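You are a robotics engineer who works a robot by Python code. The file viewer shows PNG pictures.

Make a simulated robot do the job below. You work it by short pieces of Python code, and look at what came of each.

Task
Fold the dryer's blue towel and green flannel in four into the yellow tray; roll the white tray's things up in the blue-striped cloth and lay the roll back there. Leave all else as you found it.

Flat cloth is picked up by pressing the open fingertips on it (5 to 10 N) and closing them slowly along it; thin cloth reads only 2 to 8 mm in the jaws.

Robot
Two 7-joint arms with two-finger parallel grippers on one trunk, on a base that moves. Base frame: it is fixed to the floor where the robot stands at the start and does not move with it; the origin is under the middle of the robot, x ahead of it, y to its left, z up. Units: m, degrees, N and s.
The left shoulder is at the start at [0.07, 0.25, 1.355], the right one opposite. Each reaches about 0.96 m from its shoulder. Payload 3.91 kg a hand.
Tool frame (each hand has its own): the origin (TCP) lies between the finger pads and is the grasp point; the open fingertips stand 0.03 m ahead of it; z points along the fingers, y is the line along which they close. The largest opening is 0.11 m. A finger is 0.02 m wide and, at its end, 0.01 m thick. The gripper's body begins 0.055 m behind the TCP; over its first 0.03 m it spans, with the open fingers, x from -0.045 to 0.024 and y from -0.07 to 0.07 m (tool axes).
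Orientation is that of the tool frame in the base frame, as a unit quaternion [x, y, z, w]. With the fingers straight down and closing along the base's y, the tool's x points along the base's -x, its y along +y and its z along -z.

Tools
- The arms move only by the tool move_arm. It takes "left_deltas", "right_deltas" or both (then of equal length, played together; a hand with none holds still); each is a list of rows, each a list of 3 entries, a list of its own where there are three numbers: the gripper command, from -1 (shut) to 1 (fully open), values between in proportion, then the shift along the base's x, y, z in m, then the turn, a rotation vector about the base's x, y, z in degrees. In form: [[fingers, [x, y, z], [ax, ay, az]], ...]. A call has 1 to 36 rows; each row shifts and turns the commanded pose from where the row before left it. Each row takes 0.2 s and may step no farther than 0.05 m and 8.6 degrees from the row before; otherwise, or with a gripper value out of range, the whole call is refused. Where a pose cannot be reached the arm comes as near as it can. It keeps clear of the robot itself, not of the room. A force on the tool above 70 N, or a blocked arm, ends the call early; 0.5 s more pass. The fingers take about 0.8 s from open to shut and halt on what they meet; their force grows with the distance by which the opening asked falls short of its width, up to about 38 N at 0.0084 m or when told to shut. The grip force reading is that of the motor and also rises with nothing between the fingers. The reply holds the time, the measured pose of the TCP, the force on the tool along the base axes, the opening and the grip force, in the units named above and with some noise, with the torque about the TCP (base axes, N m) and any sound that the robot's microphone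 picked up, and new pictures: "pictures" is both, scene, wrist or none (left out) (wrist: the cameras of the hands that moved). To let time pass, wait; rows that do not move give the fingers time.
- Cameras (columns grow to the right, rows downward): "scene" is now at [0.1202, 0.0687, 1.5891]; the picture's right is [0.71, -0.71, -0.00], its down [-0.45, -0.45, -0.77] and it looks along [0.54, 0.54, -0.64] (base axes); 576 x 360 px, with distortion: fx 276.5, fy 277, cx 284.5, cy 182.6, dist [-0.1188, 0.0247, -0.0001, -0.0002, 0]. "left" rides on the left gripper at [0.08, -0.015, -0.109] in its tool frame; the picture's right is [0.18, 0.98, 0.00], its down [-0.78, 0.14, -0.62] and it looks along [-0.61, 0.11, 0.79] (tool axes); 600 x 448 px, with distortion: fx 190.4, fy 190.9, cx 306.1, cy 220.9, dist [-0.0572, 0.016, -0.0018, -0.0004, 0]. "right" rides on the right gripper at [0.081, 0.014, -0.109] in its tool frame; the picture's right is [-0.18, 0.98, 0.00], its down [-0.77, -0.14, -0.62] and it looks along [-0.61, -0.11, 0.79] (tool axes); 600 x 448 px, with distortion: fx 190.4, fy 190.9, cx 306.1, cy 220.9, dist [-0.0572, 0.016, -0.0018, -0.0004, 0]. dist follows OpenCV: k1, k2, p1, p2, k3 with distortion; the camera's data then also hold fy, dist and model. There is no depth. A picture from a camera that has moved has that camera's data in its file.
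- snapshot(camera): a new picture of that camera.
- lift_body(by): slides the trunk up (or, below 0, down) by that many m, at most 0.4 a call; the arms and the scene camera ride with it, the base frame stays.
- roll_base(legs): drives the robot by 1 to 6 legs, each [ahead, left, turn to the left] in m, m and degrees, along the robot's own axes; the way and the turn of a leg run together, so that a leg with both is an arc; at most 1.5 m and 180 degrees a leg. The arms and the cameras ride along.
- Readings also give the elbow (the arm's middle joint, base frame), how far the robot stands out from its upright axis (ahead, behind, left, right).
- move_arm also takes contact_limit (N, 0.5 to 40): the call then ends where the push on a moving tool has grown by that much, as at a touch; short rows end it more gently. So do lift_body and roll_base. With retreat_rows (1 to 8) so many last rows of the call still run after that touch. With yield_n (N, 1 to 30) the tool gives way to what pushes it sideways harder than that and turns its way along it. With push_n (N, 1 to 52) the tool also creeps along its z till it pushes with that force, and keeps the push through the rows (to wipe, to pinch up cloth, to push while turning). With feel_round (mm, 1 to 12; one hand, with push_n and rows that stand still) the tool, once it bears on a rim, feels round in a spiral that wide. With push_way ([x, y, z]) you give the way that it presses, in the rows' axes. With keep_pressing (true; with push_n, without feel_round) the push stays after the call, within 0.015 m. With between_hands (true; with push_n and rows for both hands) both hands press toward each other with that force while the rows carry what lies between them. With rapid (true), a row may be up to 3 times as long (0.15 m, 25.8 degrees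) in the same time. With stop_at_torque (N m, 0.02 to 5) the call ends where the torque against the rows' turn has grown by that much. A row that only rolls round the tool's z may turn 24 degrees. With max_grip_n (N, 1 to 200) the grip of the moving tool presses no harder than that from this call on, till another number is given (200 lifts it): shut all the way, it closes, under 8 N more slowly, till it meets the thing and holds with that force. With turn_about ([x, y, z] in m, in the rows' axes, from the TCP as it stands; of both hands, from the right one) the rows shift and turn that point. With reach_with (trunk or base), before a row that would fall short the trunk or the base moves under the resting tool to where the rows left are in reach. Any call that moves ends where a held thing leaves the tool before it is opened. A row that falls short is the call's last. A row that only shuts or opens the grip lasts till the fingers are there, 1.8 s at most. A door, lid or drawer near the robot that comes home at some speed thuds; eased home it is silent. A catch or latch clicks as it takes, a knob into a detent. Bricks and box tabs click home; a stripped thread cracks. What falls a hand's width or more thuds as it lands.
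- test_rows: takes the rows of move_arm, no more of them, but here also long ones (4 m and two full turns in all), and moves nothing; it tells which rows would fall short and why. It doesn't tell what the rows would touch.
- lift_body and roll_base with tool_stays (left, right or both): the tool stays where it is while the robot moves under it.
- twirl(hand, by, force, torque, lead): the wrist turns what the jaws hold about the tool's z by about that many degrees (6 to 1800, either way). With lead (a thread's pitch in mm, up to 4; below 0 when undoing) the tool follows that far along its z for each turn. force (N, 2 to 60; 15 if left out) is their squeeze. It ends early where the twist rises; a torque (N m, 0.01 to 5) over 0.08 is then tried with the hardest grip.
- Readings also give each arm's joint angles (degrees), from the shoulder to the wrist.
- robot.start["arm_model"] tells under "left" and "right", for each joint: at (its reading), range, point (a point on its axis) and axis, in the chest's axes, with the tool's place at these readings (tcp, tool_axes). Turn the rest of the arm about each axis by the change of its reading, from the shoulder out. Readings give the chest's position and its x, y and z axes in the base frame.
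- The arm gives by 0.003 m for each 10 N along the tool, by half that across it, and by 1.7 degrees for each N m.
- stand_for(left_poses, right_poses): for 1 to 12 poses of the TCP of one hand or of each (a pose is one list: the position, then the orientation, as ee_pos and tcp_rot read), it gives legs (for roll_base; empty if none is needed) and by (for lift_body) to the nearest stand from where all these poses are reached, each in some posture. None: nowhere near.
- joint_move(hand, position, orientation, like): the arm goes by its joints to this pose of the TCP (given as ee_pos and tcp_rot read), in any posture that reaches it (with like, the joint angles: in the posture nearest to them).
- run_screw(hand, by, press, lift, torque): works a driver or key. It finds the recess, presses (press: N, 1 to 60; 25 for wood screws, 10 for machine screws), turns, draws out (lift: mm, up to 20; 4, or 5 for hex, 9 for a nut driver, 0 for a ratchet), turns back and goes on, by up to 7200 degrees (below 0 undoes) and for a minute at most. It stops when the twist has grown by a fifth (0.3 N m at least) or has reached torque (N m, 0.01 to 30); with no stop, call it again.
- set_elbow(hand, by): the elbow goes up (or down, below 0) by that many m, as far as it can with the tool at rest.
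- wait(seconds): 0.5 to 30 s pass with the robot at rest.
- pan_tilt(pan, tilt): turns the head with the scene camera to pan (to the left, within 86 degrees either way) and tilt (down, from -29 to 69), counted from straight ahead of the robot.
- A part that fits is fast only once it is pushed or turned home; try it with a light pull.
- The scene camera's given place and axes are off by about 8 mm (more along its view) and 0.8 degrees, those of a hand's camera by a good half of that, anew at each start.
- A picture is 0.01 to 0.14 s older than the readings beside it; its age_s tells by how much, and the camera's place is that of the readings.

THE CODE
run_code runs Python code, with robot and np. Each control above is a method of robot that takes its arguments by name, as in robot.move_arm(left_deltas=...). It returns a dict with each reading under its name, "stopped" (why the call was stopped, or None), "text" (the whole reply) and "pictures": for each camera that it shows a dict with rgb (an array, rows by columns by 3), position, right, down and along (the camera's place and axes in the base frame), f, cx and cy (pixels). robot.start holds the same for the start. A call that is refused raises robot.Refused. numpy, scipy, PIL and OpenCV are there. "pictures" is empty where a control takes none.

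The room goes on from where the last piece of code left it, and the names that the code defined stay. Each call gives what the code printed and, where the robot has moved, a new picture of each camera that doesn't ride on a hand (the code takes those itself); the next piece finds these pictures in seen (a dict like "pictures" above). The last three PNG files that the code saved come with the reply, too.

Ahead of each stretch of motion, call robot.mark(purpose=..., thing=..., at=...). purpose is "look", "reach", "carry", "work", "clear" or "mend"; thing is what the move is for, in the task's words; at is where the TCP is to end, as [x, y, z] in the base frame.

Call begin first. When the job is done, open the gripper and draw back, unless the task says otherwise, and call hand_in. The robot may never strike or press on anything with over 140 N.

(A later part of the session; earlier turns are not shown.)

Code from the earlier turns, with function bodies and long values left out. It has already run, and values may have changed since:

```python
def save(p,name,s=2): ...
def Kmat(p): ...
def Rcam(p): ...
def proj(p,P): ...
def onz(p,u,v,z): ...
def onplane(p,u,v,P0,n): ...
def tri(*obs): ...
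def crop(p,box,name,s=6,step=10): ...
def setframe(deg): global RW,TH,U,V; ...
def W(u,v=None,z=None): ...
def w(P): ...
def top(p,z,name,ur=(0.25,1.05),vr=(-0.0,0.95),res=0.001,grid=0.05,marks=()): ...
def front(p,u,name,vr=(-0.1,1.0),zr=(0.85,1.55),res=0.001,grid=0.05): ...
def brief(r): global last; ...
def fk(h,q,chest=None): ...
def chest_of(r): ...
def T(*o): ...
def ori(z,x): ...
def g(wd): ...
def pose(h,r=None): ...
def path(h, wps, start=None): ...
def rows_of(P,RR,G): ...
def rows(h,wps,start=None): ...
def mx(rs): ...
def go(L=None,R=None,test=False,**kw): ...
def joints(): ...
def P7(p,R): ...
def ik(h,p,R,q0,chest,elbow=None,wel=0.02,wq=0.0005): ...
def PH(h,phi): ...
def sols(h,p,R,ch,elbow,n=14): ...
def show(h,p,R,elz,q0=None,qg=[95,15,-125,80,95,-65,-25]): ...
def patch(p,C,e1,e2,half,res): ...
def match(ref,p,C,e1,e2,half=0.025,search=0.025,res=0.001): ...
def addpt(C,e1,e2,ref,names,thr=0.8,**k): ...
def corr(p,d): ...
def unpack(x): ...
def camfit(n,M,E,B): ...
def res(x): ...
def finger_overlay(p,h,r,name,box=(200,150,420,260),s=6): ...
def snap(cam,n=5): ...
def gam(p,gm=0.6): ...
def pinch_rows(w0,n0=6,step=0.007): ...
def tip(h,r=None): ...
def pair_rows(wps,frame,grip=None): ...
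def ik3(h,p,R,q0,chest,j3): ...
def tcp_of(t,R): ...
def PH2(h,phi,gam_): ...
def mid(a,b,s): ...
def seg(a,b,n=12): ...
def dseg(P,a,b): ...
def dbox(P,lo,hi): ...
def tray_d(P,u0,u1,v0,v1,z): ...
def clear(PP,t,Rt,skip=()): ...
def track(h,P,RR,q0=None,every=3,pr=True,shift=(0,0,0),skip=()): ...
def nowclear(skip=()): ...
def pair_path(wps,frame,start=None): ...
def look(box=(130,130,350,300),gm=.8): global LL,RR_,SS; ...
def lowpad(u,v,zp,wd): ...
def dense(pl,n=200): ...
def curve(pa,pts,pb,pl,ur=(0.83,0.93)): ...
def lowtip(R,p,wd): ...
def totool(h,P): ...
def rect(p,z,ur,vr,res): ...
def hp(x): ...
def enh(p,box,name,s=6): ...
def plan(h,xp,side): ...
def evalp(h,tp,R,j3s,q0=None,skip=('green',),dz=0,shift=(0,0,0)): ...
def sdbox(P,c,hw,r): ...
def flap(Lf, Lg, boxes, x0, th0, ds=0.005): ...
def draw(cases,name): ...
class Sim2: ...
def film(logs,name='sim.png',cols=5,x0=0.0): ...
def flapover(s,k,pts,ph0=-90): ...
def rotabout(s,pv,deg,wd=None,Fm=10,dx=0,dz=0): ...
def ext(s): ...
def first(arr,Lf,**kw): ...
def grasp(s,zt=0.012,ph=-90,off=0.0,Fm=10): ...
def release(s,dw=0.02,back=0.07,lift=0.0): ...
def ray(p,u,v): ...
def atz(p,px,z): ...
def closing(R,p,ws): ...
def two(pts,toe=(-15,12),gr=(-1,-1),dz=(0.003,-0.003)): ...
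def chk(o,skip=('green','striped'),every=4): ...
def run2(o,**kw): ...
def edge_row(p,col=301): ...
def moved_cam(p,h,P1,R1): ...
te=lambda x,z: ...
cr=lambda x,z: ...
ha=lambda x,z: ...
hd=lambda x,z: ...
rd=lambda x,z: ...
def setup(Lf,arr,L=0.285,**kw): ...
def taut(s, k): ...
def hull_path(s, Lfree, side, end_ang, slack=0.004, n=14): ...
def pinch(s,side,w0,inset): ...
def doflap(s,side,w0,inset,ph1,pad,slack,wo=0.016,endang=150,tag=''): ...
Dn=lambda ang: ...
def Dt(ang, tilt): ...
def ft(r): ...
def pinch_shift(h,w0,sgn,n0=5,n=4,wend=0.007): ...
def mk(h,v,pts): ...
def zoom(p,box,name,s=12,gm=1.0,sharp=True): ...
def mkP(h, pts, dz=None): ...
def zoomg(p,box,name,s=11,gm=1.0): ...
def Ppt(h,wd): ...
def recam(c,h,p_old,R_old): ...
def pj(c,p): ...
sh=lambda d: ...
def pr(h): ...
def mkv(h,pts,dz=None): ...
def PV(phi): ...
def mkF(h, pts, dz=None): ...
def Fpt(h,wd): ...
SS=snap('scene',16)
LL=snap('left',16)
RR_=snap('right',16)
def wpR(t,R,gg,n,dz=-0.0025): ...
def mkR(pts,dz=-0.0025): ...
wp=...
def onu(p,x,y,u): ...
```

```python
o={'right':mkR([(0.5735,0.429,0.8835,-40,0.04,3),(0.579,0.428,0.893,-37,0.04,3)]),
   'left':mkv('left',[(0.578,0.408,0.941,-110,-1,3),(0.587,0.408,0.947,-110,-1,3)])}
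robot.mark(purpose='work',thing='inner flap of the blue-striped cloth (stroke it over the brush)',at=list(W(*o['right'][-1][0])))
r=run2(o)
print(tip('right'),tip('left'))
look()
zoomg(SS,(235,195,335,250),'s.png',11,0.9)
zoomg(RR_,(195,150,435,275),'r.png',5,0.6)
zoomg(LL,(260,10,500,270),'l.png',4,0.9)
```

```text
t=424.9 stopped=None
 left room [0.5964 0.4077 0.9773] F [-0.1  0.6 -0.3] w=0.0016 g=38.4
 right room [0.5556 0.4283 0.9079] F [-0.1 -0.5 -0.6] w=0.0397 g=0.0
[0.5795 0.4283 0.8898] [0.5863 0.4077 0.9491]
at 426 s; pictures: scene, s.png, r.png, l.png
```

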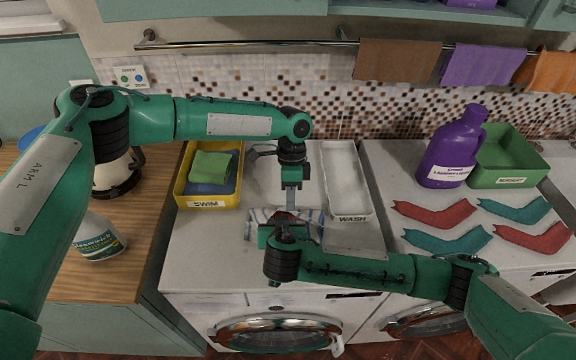

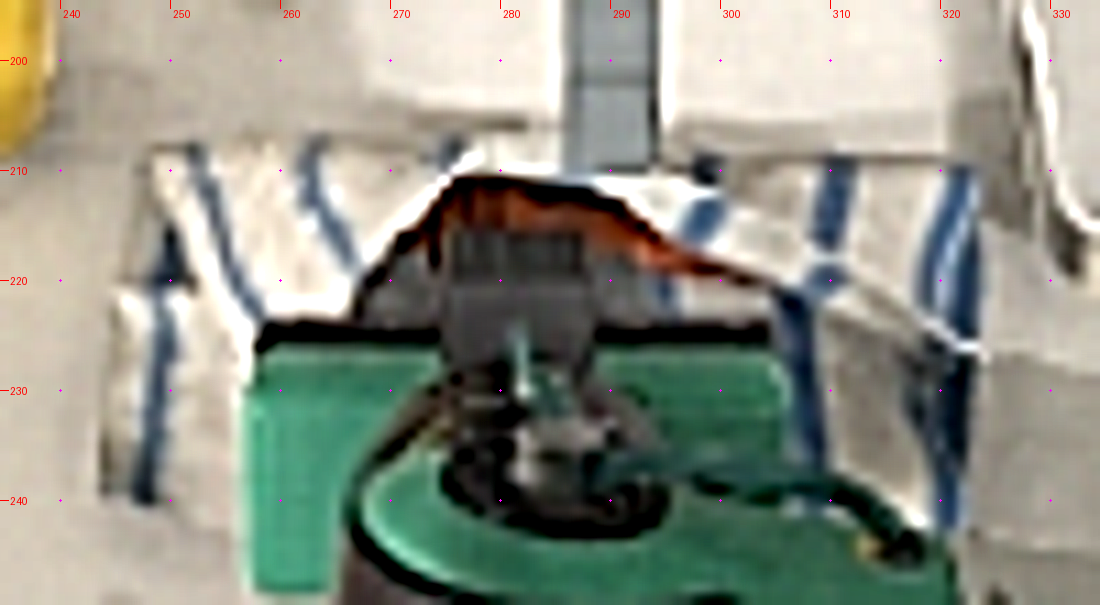

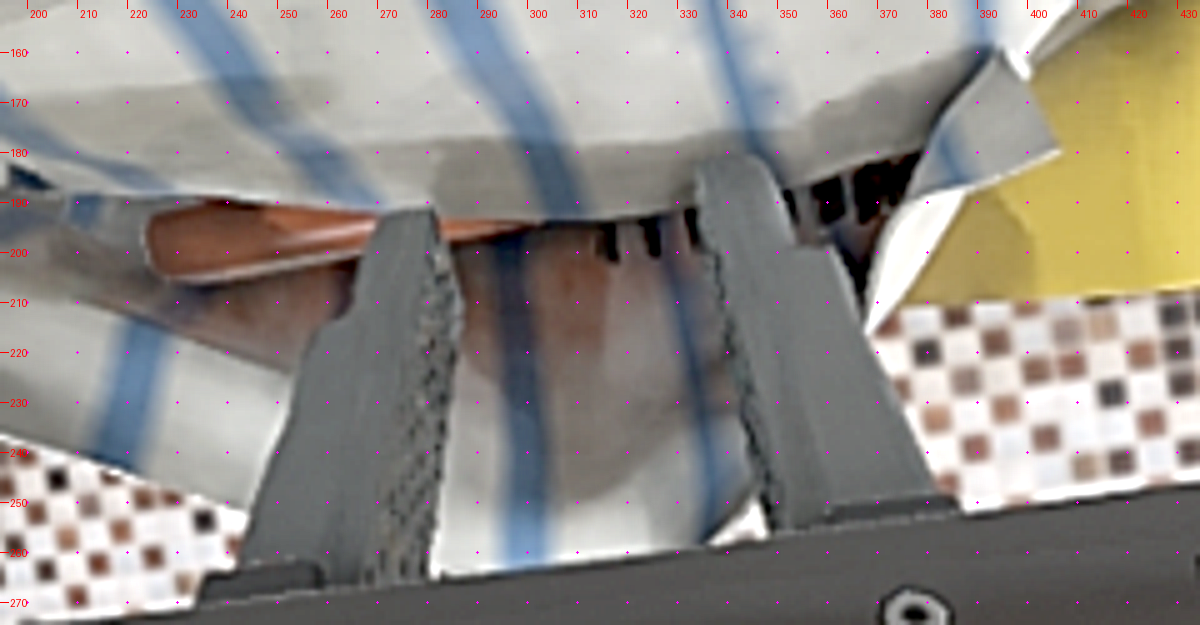

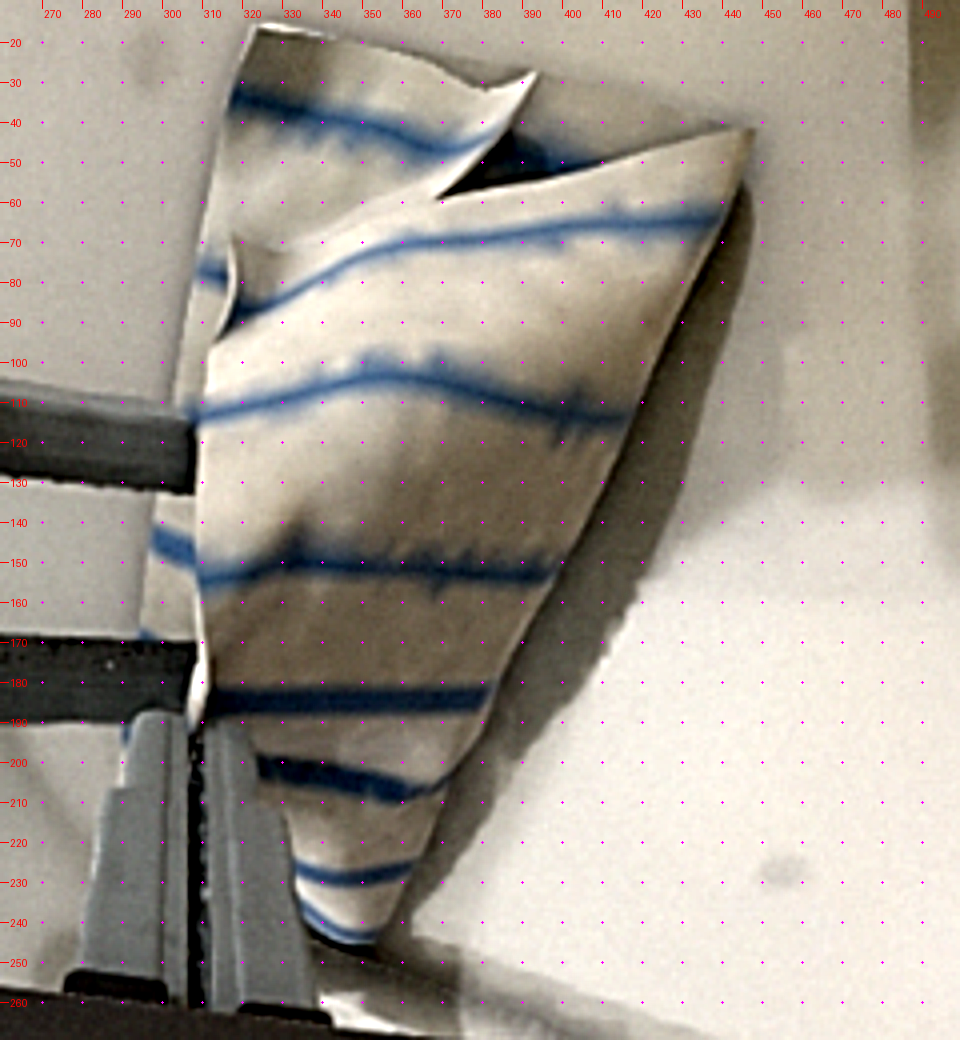

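```python
wp=mkR([(0.569,0.428,0.896,-39,0.04,1),(0.553,0.428,0.888,-40,0.04,2),(0.553,0.428,0.8755,-40,0.04,2),(0.562,0.428,0.8683,-40,0.04,3),(0.562,0.428,0.8683,-40,0.04,1),(0.5713,0.428,0.8767,-40,0.04,3),(0.5806,0.428,0.885,-40,0.04,3)])
robot.mark(purpose='work',thing='inner flap of the blue-striped cloth (stroke it over the brush)',at=list(W(*wp[-1][0])))
r=go(R=rows('right',wp))
print(tip('right'),tip('left'))
look()
zoomg(SS,(235,195,335,250),'s.png',11,0.9)
zoomg(RR_,(195,150,435,275),'r.png',5,0.6)
zoomg(LL,(260,10,500,270),'l.png',4,0.9)
```

```text
t=429.1 stopped=None
 left room [0.5962 0.4078 0.9771] F [ 0.2  0.6 -0.4] w=0.0016 g=38.1
 right room [0.5574 0.4282 0.9022] F [-0.1 -0.6 -0.7] w=0.0397 g=0.0
[0.5805 0.4282 0.8831] [0.5861 0.4077 0.9489]
at 429 s; pictures: scene, s.png, r.png, l.png
```

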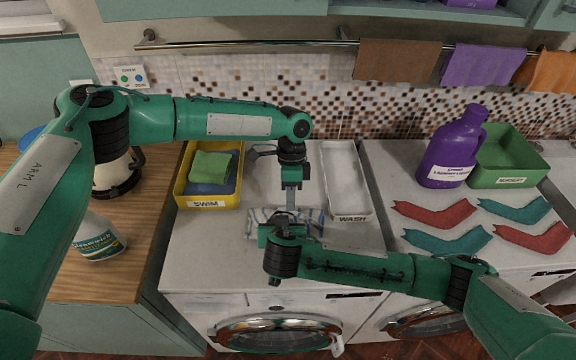

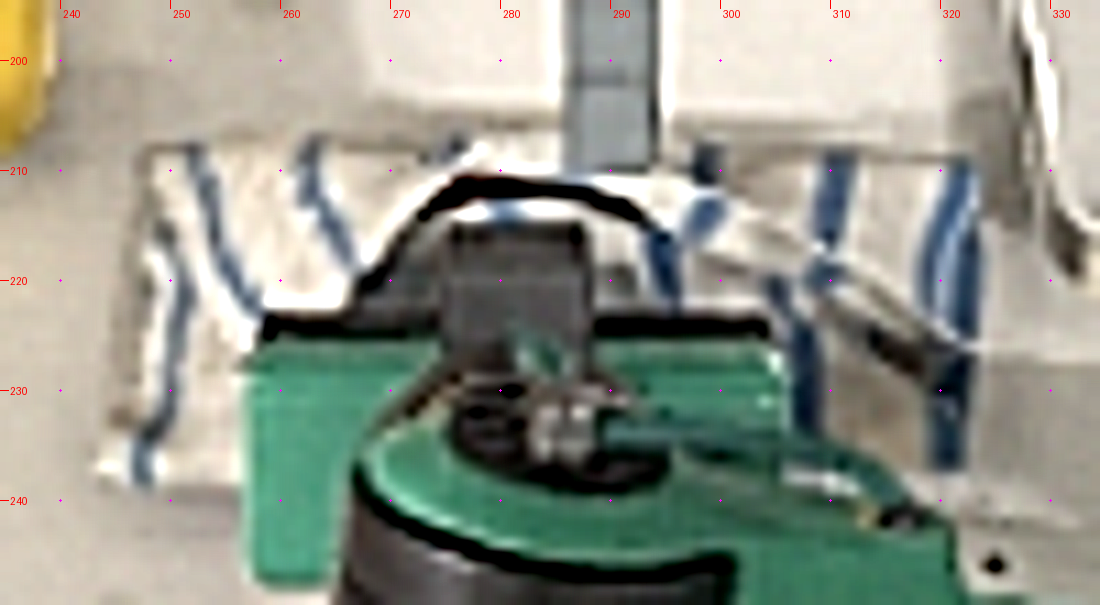

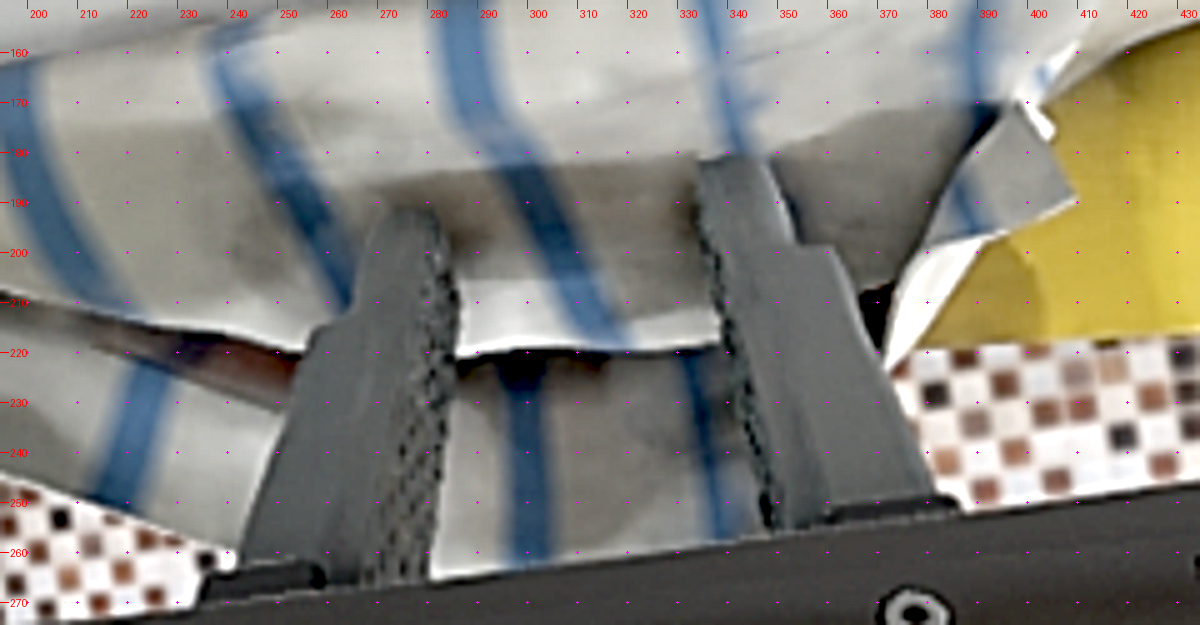

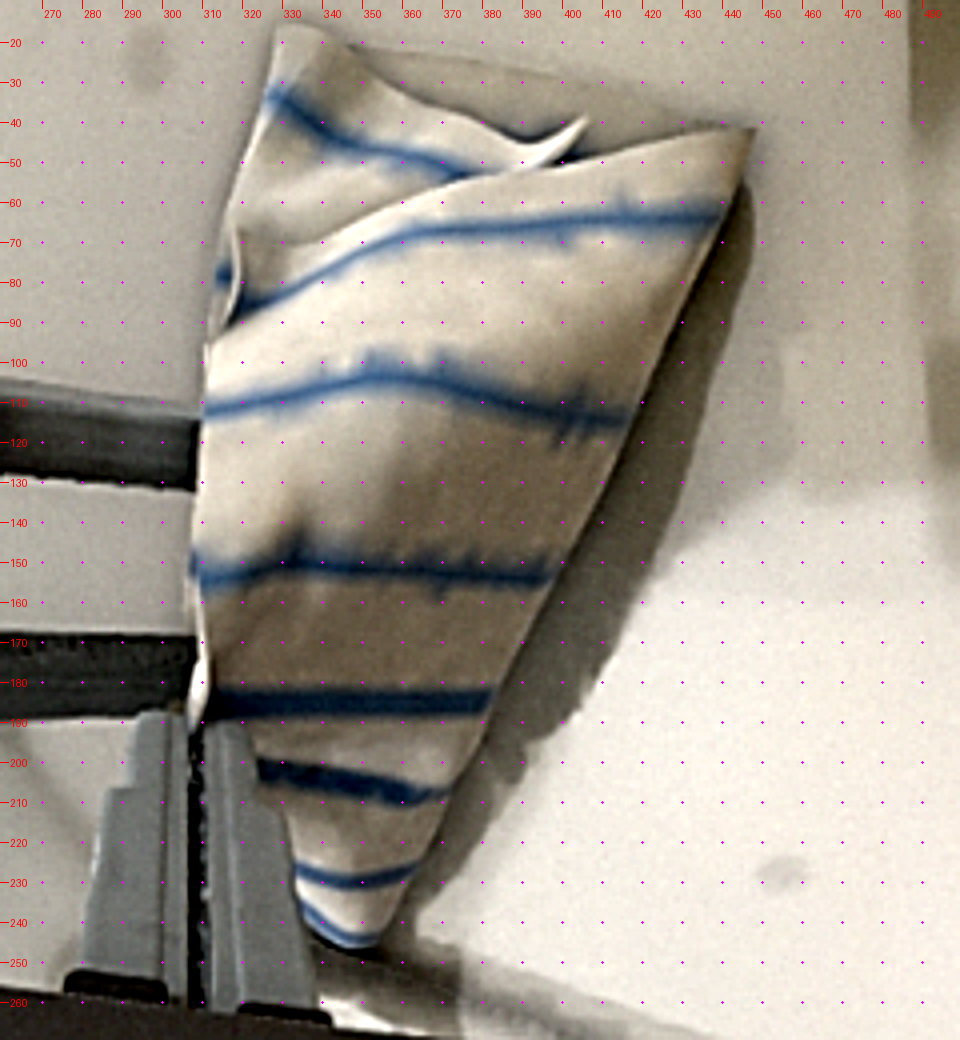

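```python
print('cam',w(RR_['position']))
print('edge',T((SS,280.5,212.8),(RR_,317,219)),T((SS,294,215),(RR_,268,220.5)),T((SS,305,219.8),(RR_,219,213)))
for nm,x,y in [('edge',287,220.5),('edge',338,218),('edge',370,207),('edge',250,219.5),('row2',290,205),('row2',330,212),('row3',296,183.5)]:
    print(nm,[onu(RR_,x,y,u) for u in (0.575,0.59,0.605)])
zoomg(RR_,(220,160,420,250),'r.png',7,0.45)
```

```text
cam [0.4231 0.4395 0.9097]
edge (array([0.6034, 0.4299, 0.9042]), [0.0003, 0.0003]) (array([0.5971, 0.389 , 0.9   ]), [0.0042, 0.0042]) (array([0.5829, 0.3553, 0.8903]), [0.0095, 0.0095])
edge [array([0.575 , 0.4074, 0.9029]), array([0.59  , 0.4042, 0.9022]), array([0.605 , 0.401 , 0.9015])]
edge [array([0.575 , 0.4482, 0.9067]), array([0.59  , 0.4491, 0.9064]), array([0.605 , 0.4499, 0.9061])]
edge [array([0.575 , 0.4739, 0.9018]), array([0.59  , 0.4773, 0.901 ]), array([0.605 , 0.4807, 0.9002])]
edge [array([0.575 , 0.3763, 0.8976]), array([0.59  , 0.3701, 0.8964]), array([0.605 , 0.3638, 0.8952])]
row2 [array([0.575 , 0.4116, 0.8908]), array([0.59  , 0.4088, 0.8889]), array([0.605 , 0.4061, 0.887 ])]
row2 [array([0.575 , 0.4427, 0.9011]), array([0.59  , 0.443 , 0.9003]), array([0.605 , 0.4433, 0.8994])]
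row3 [array([0.575 , 0.4189, 0.8743]), array([0.59  , 0.4168, 0.8708]), array([0.605 , 0.4148, 0.8673])]
at 429 s; pictures: r.png
```

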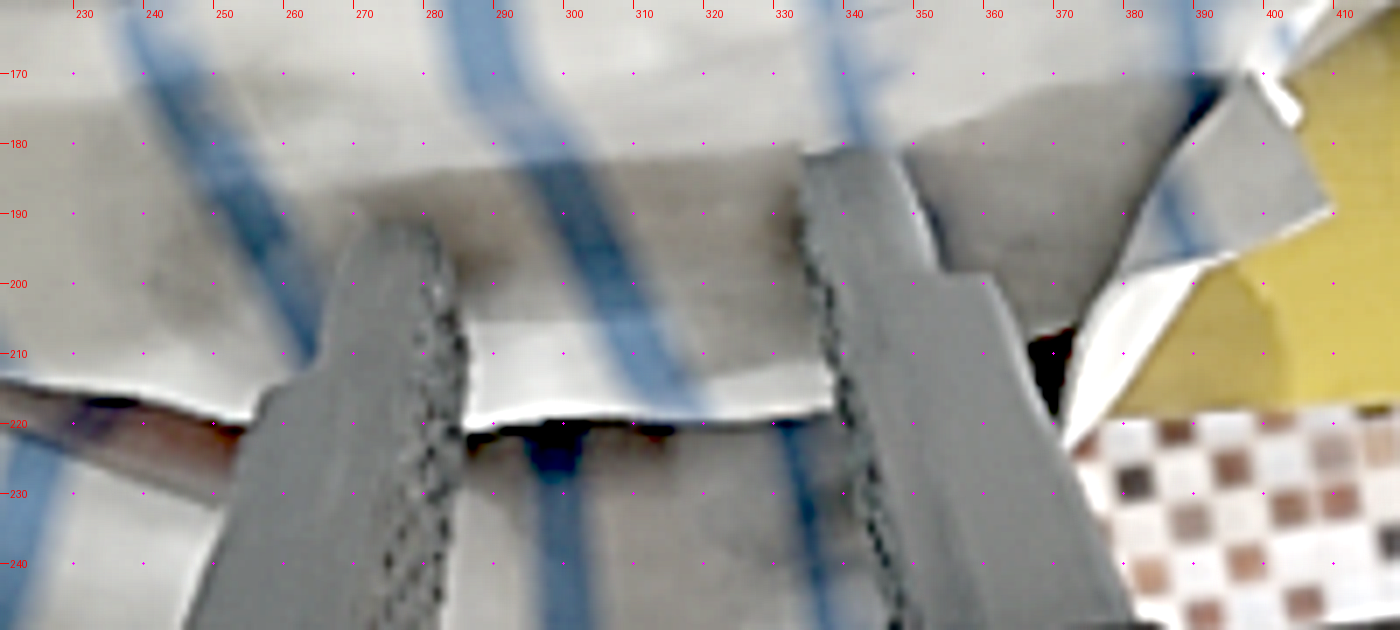

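```python
o={'right':mkR([(0.591,0.428,0.8915,-42,0.04,3),(0.600,0.428,0.899,-46,0.04,3)]),
   'left':mkv('left',[(0.593,0.408,0.951,-113,-1,3),(0.597,0.408,0.953,-115,-1,3)])}
robot.mark(purpose='work',thing='inner flap of the blue-striped cloth (stroke it over the brush)',at=list(W(*o['right'][-1][0])))
r=run2(o)
print(tip('right'),tip('left'))
look()
zoomg(SS,(235,195,335,250),'s.png',11,0.9)
zoomg(RR_,(195,130,435,275),'r.png',5,0.6)
zoomg(LL,(260,10,500,270),'l.png',4,0.9)
```

```text
t=431.5 stopped=None
 left room [0.6106 0.4084 0.9827] F [-0.2  0.6 -0.3] w=0.0016 g=38.0
 right room [0.5802 0.4271 0.917 ] F [-0.4 -0.5 -0.2] w=0.0397 g=0.1
[0.6009 0.4269 0.8953] [0.5979 0.4083 0.9555]
at 432 s; pictures: scene, s.png, r.png, l.png
```

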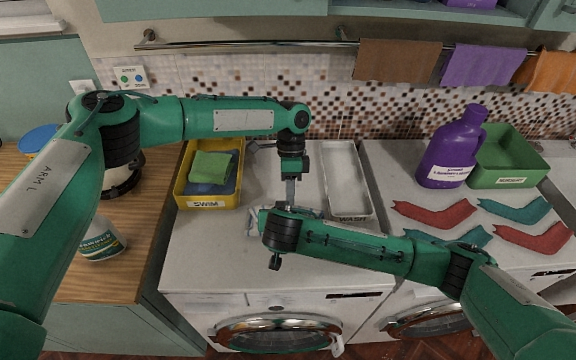

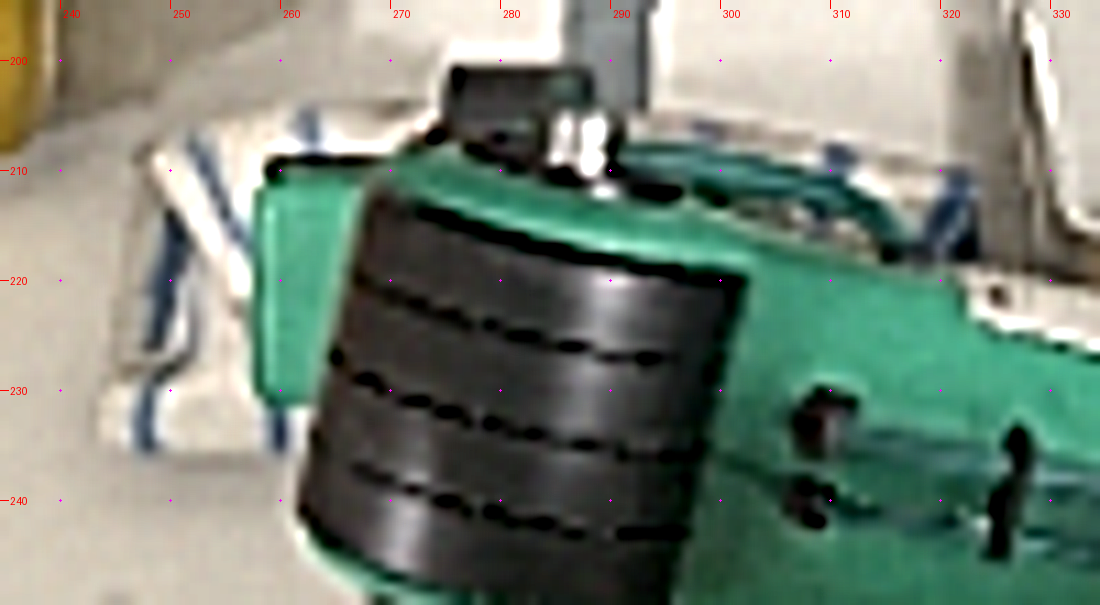

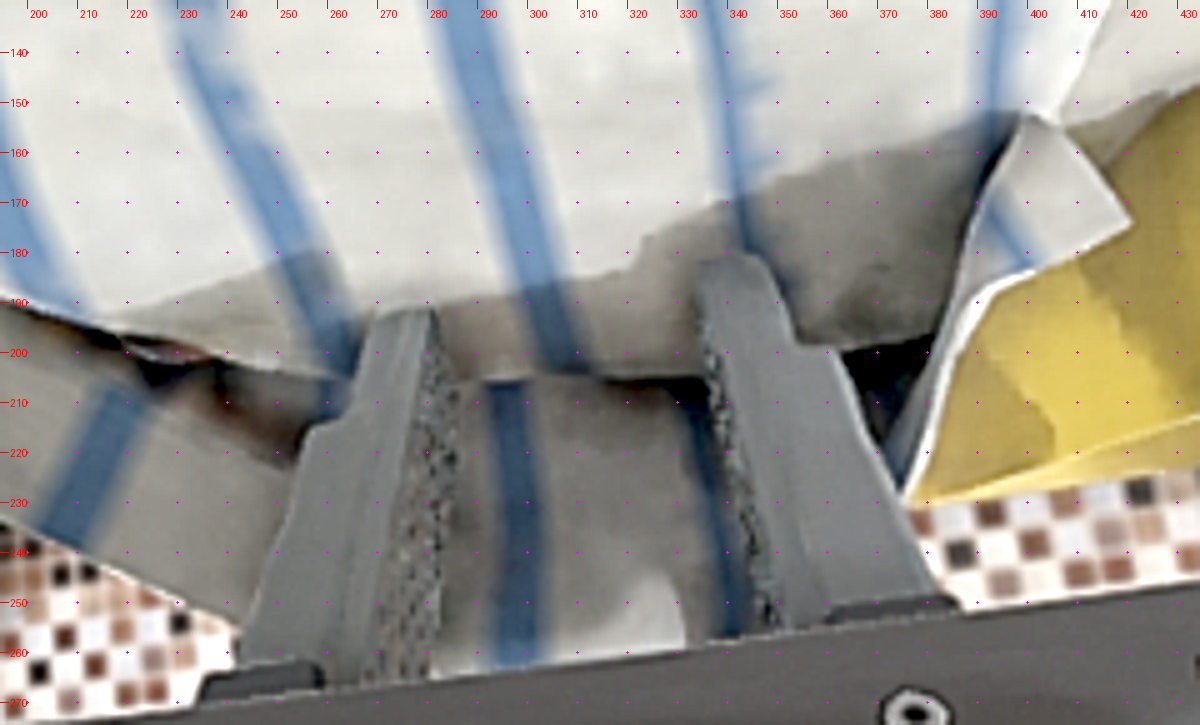

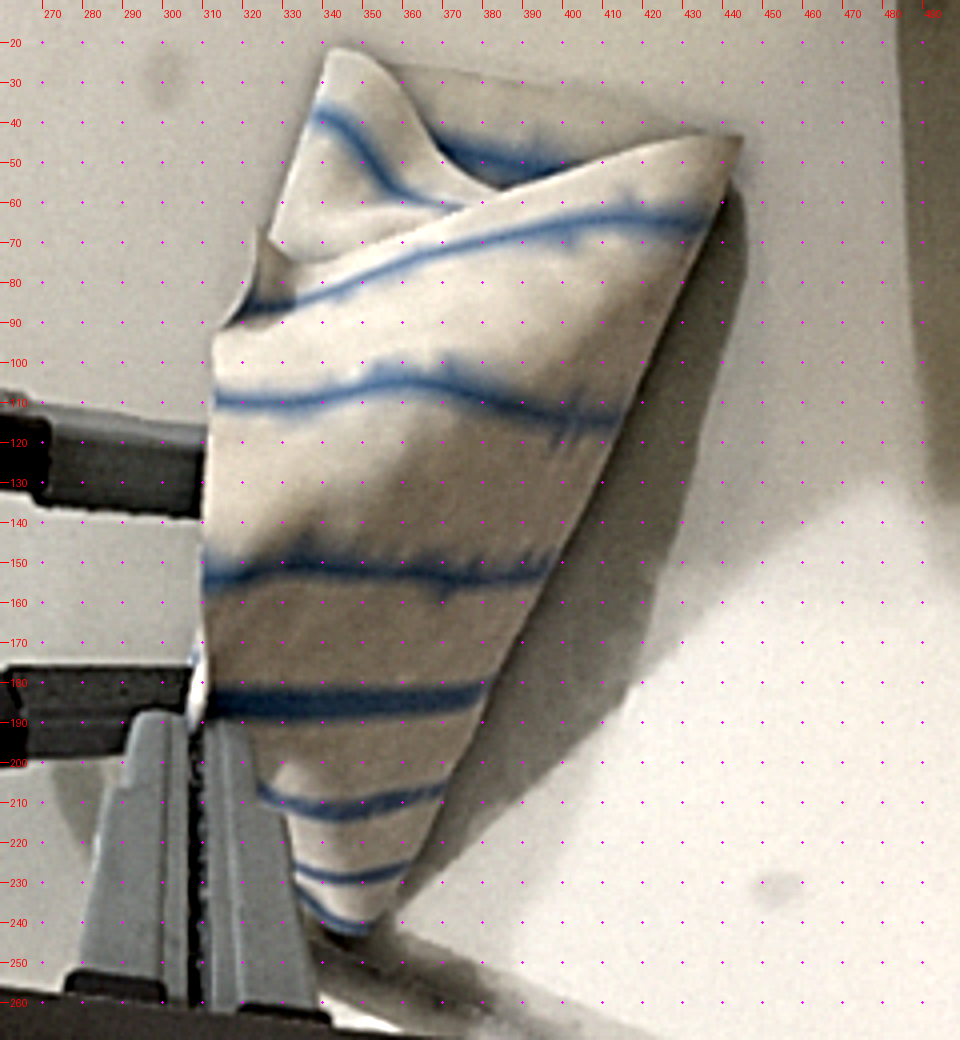

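```python
print('cam',w(RR_['position']))
for nm,x,y in [('edge',305,204.5),('edge',330,204.5),('edge',370,198),('edge',255,204),('edge',215,196),('row',298,186),('row',345,168),('row',390,153)]:
    print(nm,[onu(RR_,x,y,u) for u in (0.59,0.605,0.62,0.635)])
zoomg(RR_,(130,80,480,270),'r.png',4,0.7)
save(gam(LL,.8),'l.png')
```

```text
cam [0.4477 0.4385 0.9396]
edge [array([0.59  , 0.4232, 0.9066]), array([0.605 , 0.4216, 0.9031]), array([0.62  , 0.42  , 0.8996]), array([0.635 , 0.4184, 0.8962])]
edge [array([0.59  , 0.4421, 0.9094]), array([0.605 , 0.4425, 0.9062]), array([0.62  , 0.4428, 0.903 ]), array([0.635 , 0.4432, 0.8998])]
edge [array([0.59  , 0.472 , 0.9088]), array([0.605 , 0.4756, 0.9056]), array([0.62  , 0.4791, 0.9023]), array([0.635 , 0.4827, 0.8991])]
edge [array([0.59  , 0.3833, 0.9002]), array([0.605 , 0.3775, 0.8961]), array([0.62  , 0.3717, 0.892 ]), array([0.635 , 0.3659, 0.8878])]
edge [array([0.59  , 0.349 , 0.8882]), array([0.605 , 0.3396, 0.8828]), array([0.62  , 0.3301, 0.8774]), array([0.635 , 0.3207, 0.872 ])]
row [array([0.59  , 0.4195, 0.8912]), array([0.605 , 0.4175, 0.886 ]), array([0.62  , 0.4155, 0.8809]), array([0.635 , 0.4135, 0.8758])]
row [array([0.59  , 0.4574, 0.8827]), array([0.605 , 0.4594, 0.8767]), array([0.62  , 0.4613, 0.8707]), array([0.635 , 0.4633, 0.8647])]
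row [array([0.59  , 0.4927, 0.8764]), array([0.605 , 0.4984, 0.8697]), array([0.62  , 0.5041, 0.8631]), array([0.635 , 0.5098, 0.8564])]
at 432 s; pictures: r.png, l.png
```

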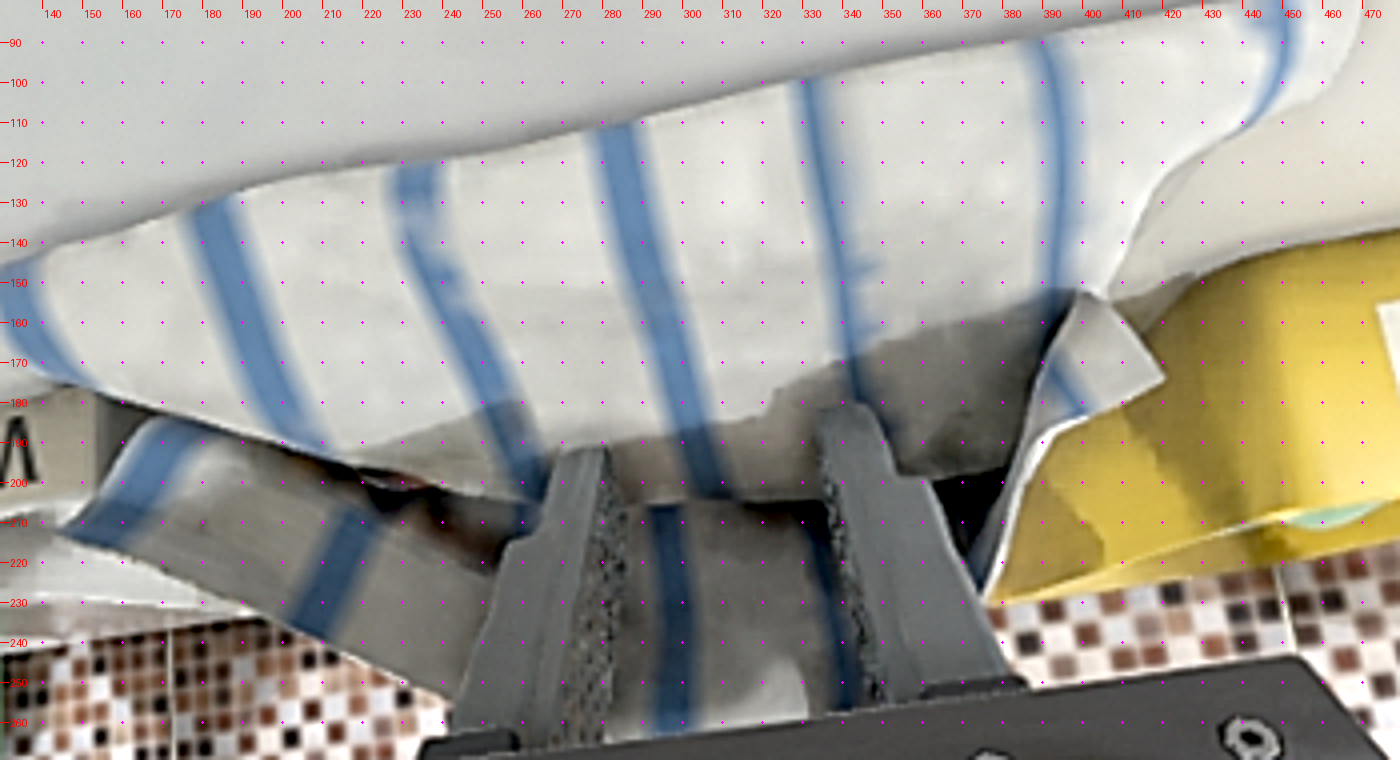

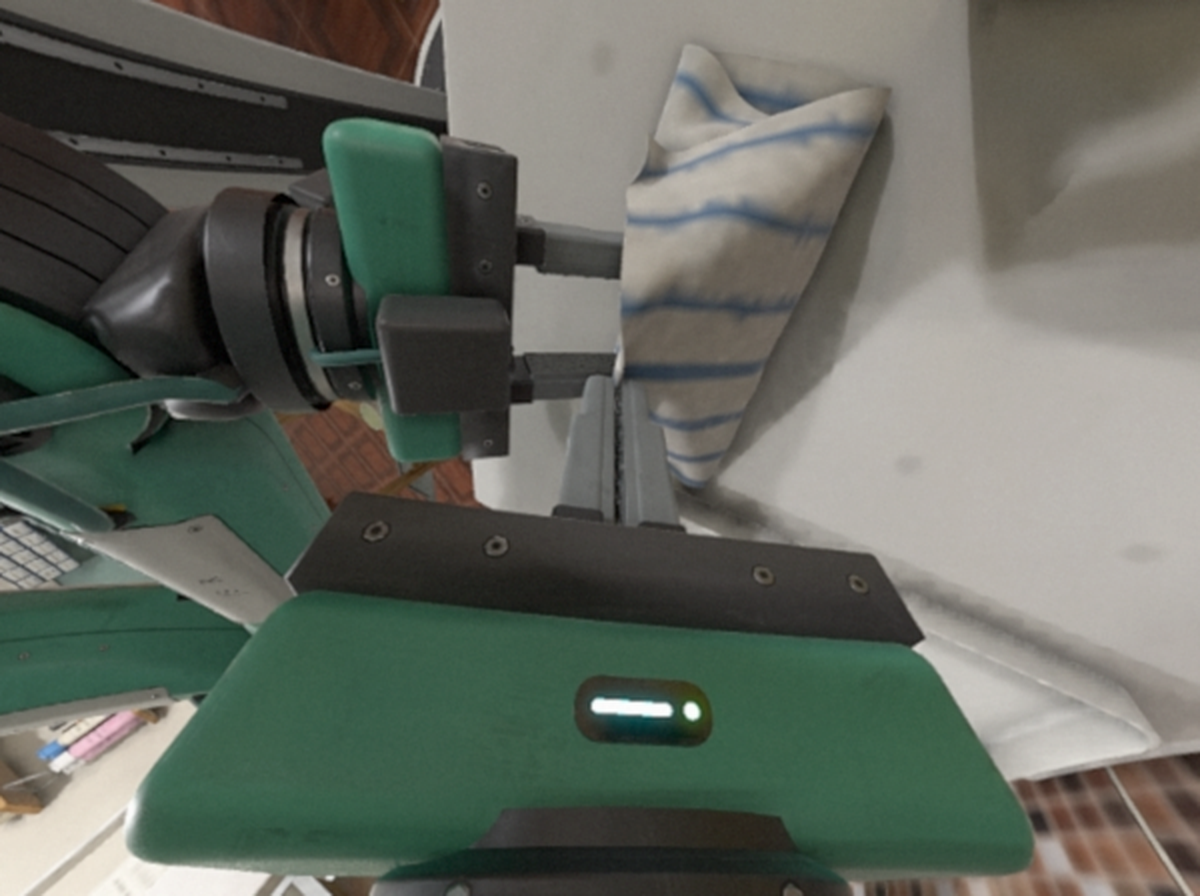

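```python
for x,y in [(130,146),(184,129),(234,120),(284,110),(332,98.5),(390,88),(447,79)]:
    print((x,y),[w(onz(RR_,x,y,z)).round(3) for z in (0.853,0.858,0.864)])
print(T((SS,259.8,236),(RR_,390,92)),T((SS,247.5,236),(RR_,447,83)))
print(T((LL,338,38),(RR_,451,95)))
print('far',[w(onz(SS,x,y,0.868)) for x,y in [(252,206.8),(262,205),(299,205.5),(311,208),(322,209.5)]])
```

```text
(130, 146) [array([0.555, 0.306, 0.853]), array([0.549, 0.313, 0.858]), array([0.541, 0.322, 0.864])]
(184, 129) [array([0.551, 0.353, 0.853]), array([0.545, 0.358, 0.858]), array([0.538, 0.364, 0.864])]
(234, 120) [array([0.553, 0.388, 0.853]), array([0.547, 0.391, 0.858]), array([0.539, 0.394, 0.864])]
(284, 110) [array([0.553, 0.421, 0.853]), array([0.547, 0.422, 0.858]), array([0.54 , 0.423, 0.864])]
(332, 98.5) [array([0.552, 0.451, 0.853]), array([0.546, 0.451, 0.858]), array([0.538, 0.45 , 0.864])]
(390, 88) [array([0.552, 0.486, 0.853]), array([0.546, 0.483, 0.858]), array([0.539, 0.48 , 0.864])]
(447, 79) [array([0.553, 0.519, 0.853]), array([0.547, 0.515, 0.858]), array([0.54 , 0.509, 0.864])]
(array([0.5642, 0.4889, 0.8472]), [0.002, 0.002]) (array([0.5613, 0.5224, 0.8511]), [0.0022, 0.0022])
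(array([0.5604, 0.5235, 0.8584]), [0.001, 0.001])
far [array([0.6519, 0.513 , 0.868 ]), array([0.6584, 0.4839, 0.868 ]), array([0.656 , 0.3748, 0.868 ]), array([0.6466, 0.3401, 0.868 ]), array([0.6408, 0.3082, 0.868 ])]
at 432 s; pictures: none, as the robot has not moved
```

```python
wp=mkR([(0.589,0.427,0.905,-45,0.045,2),(0.560,0.418,0.895,-42,0.075,3),(0.549,0.4125,0.874,-40,0.085,2),(0.561,0.4125,0.866,-40,0.085,3),(0.561,0.4125,0.866,-40,0.085,1),(0.570,0.4125,0.8745,-40,0.085,3),(0.579,0.4125,0.883,-40,0.085,3)])
robot.mark(purpose='work',thing='inner flap of the blue-striped cloth (stroke it snug)',at=list(W(*wp[-1][0])))
r=go(R=rows('right',wp))
print(tip('right'),tip('left'))
look()
zoomg(SS,(235,195,335,250),'s.png',11,0.9)
zoomg(RR_,(150,100,460,275),'r.png',4,0.6)
zoomg(LL,(260,10,500,270),'l.png',4,0.9)
```

```text
t=435.2 stopped=None
 left room [0.6107 0.4083 0.9826] F [-0.2  0.6 -0.2] w=0.0016 g=38.3
 right room [0.5552 0.4121 0.9   ] F [-0.  -0.4 -0.3] w=0.0845 g=0.1
[0.5782 0.4123 0.8807] [0.598  0.4082 0.9554]
at 435 s; pictures: scene, s.png, r.png, l.png
```

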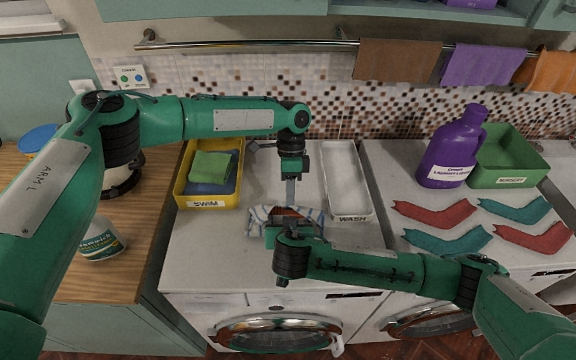

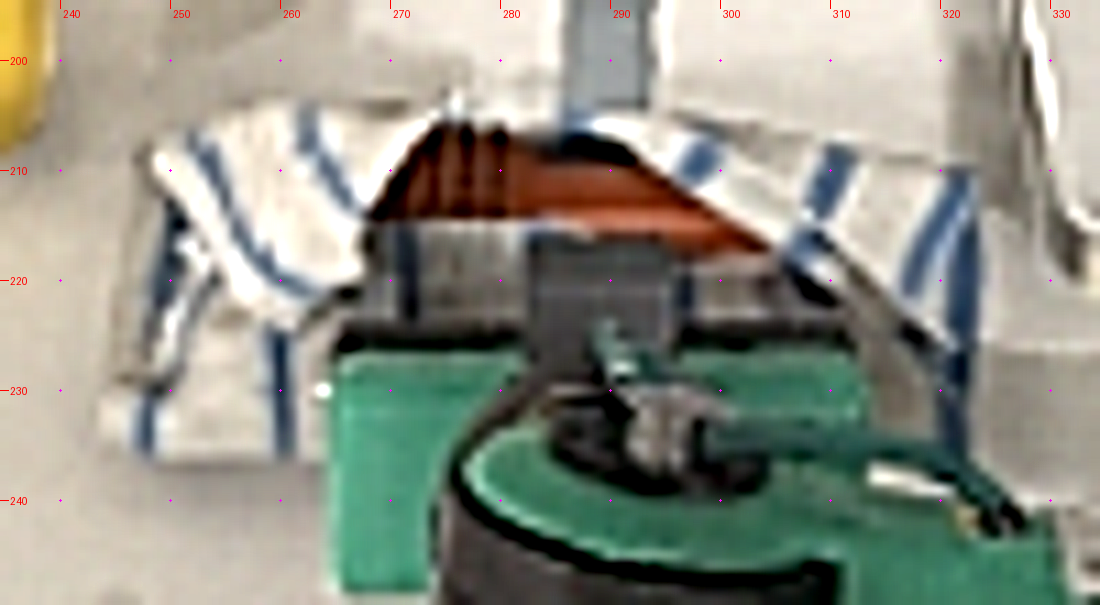

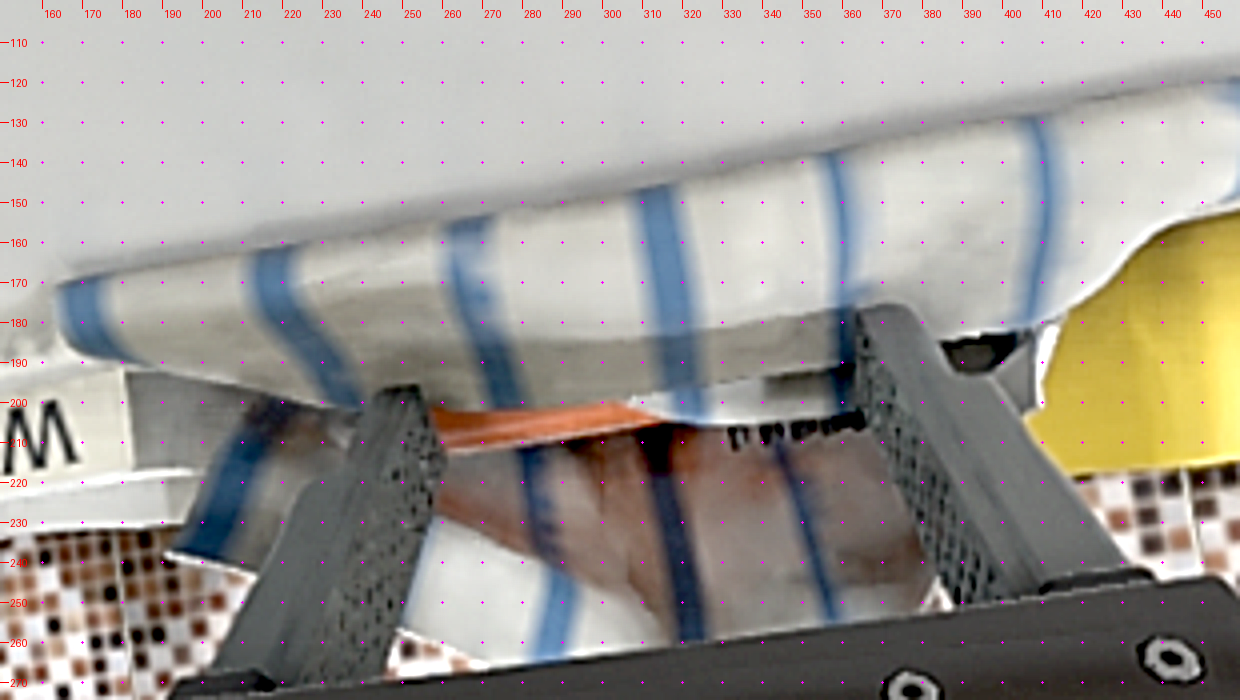

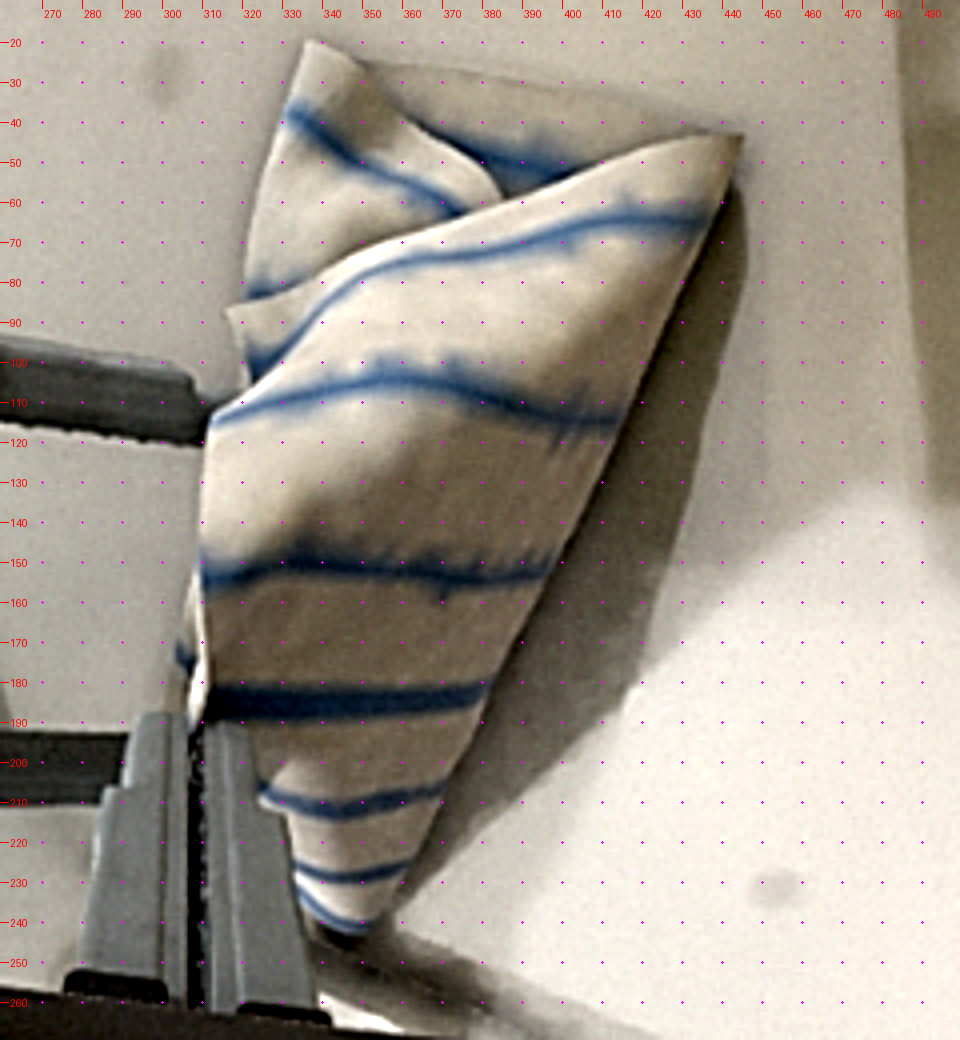

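```python
print('cam',w(RR_['position']))
print('edge',T((SS,284,214.7),(RR_,323,204.5)),T((SS,271.5,214.5),(RR_,360,202)),T((SS,296.5,218.5),(RR_,275,202)))
print('bristle tip',T((SS,280,206),(RR_,332.5,211)),T((SS,280,212),(RR_,332.5,211)))
print('handle',T((SS,296.5,215),(RR_,278,210)))
print('near',T((SS,259.8,236.3),(RR_,409,131)),T((LL,331,38),(SS,248,236)))
zoomg(SS,(255,195,325,235),'s.png',16,0.7)
zoomg(RR_,(230,170,420,240),'r.png',7,0.6)
```

```text
cam [0.4212 0.4219 0.9083]
edge (array([0.6083, 0.4208, 0.888 ]), [0.0011, 0.0011]) (array([0.6064, 0.4557, 0.8914]), [0.0014, 0.0014]) (array([0.5994, 0.381 , 0.8801]), [0.0042, 0.0042])
bristle tip (array([0.6341, 0.431 , 0.894 ]), [0.0002, 0.0002]) (array([0.6123, 0.4305, 0.8954]), [0.0003, 0.0003])
handle (array([0.6063, 0.3811, 0.8873]), [0.0041, 0.0041])
near (array([0.5605, 0.4886, 0.8512]), [0.0021, 0.0021]) (array([0.5559, 0.5196, 0.8628]), [0.0014, 0.0014])
at 435 s; pictures: s.png, r.png
```

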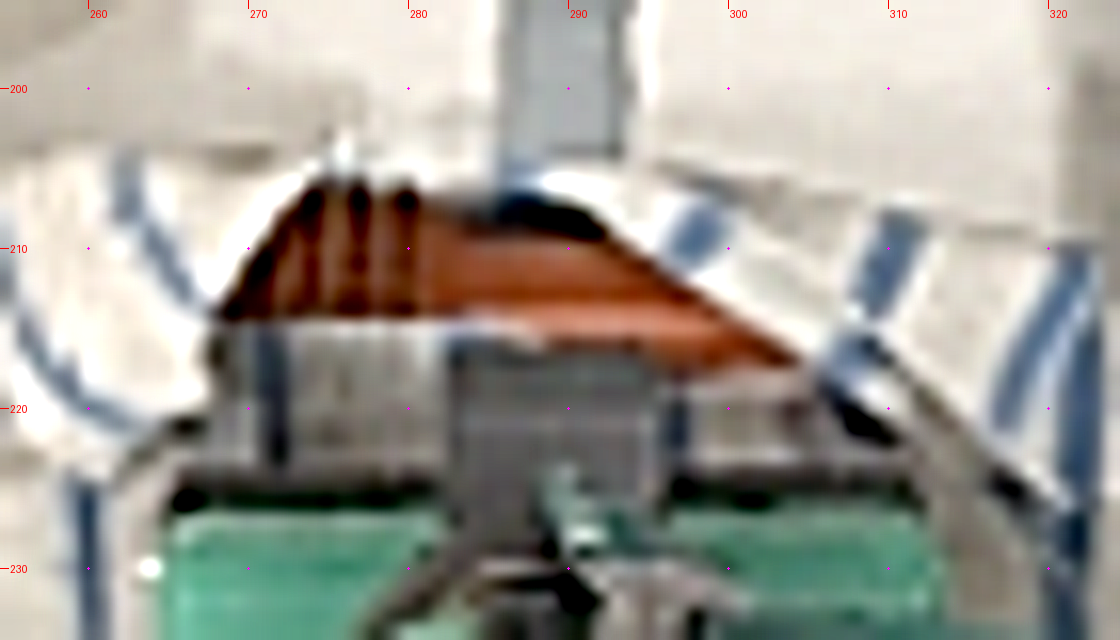

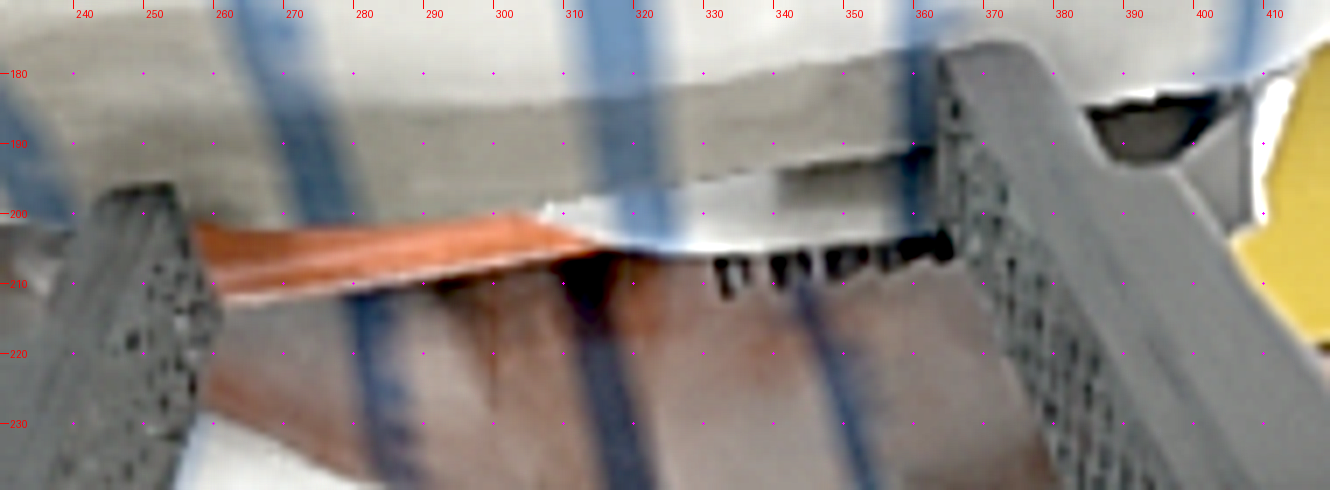

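```python
wp=mkR([(0.570,0.414,0.889,-40,0.08,1),(0.553,0.426,0.886,-40,0.045,3),(0.555,0.428,0.8745,-40,0.04,2),(0.5665,0.428,0.8675,-40,0.04,3),(0.5665,0.428,0.8675,-40,0.04,1),(0.5755,0.428,0.8755,-40,0.04,3),(0.5843,0.428,0.8832,-40,0.04,3)])
robot.mark(purpose='work',thing='inner flap of the blue-striped cloth (stroke it over the brush)',at=list(W(*wp[-1][0])))
r=go(R=rows('right',wp))
print(tip('right'),tip('left'))
look()
zoomg(SS,(235,195,335,250),'s.png',11,0.9)
zoomg(RR_,(170,120,440,275),'r.png',5,0.6)
zoomg(LL,(260,10,500,270),'l.png',4,0.9)
```

```text
t=439.0 stopped=None
 left room [0.6106 0.4084 0.9826] F [ 0.   0.6 -0.5] w=0.0016 g=38.4
 right room [0.5618 0.4292 0.9   ] F [-0.2 -0.6 -0.3] w=0.0397 g=0.1
[0.5848 0.4291 0.8807] [0.5979 0.4083 0.9554]
at 439 s; pictures: scene, s.png, r.png, l.png
```

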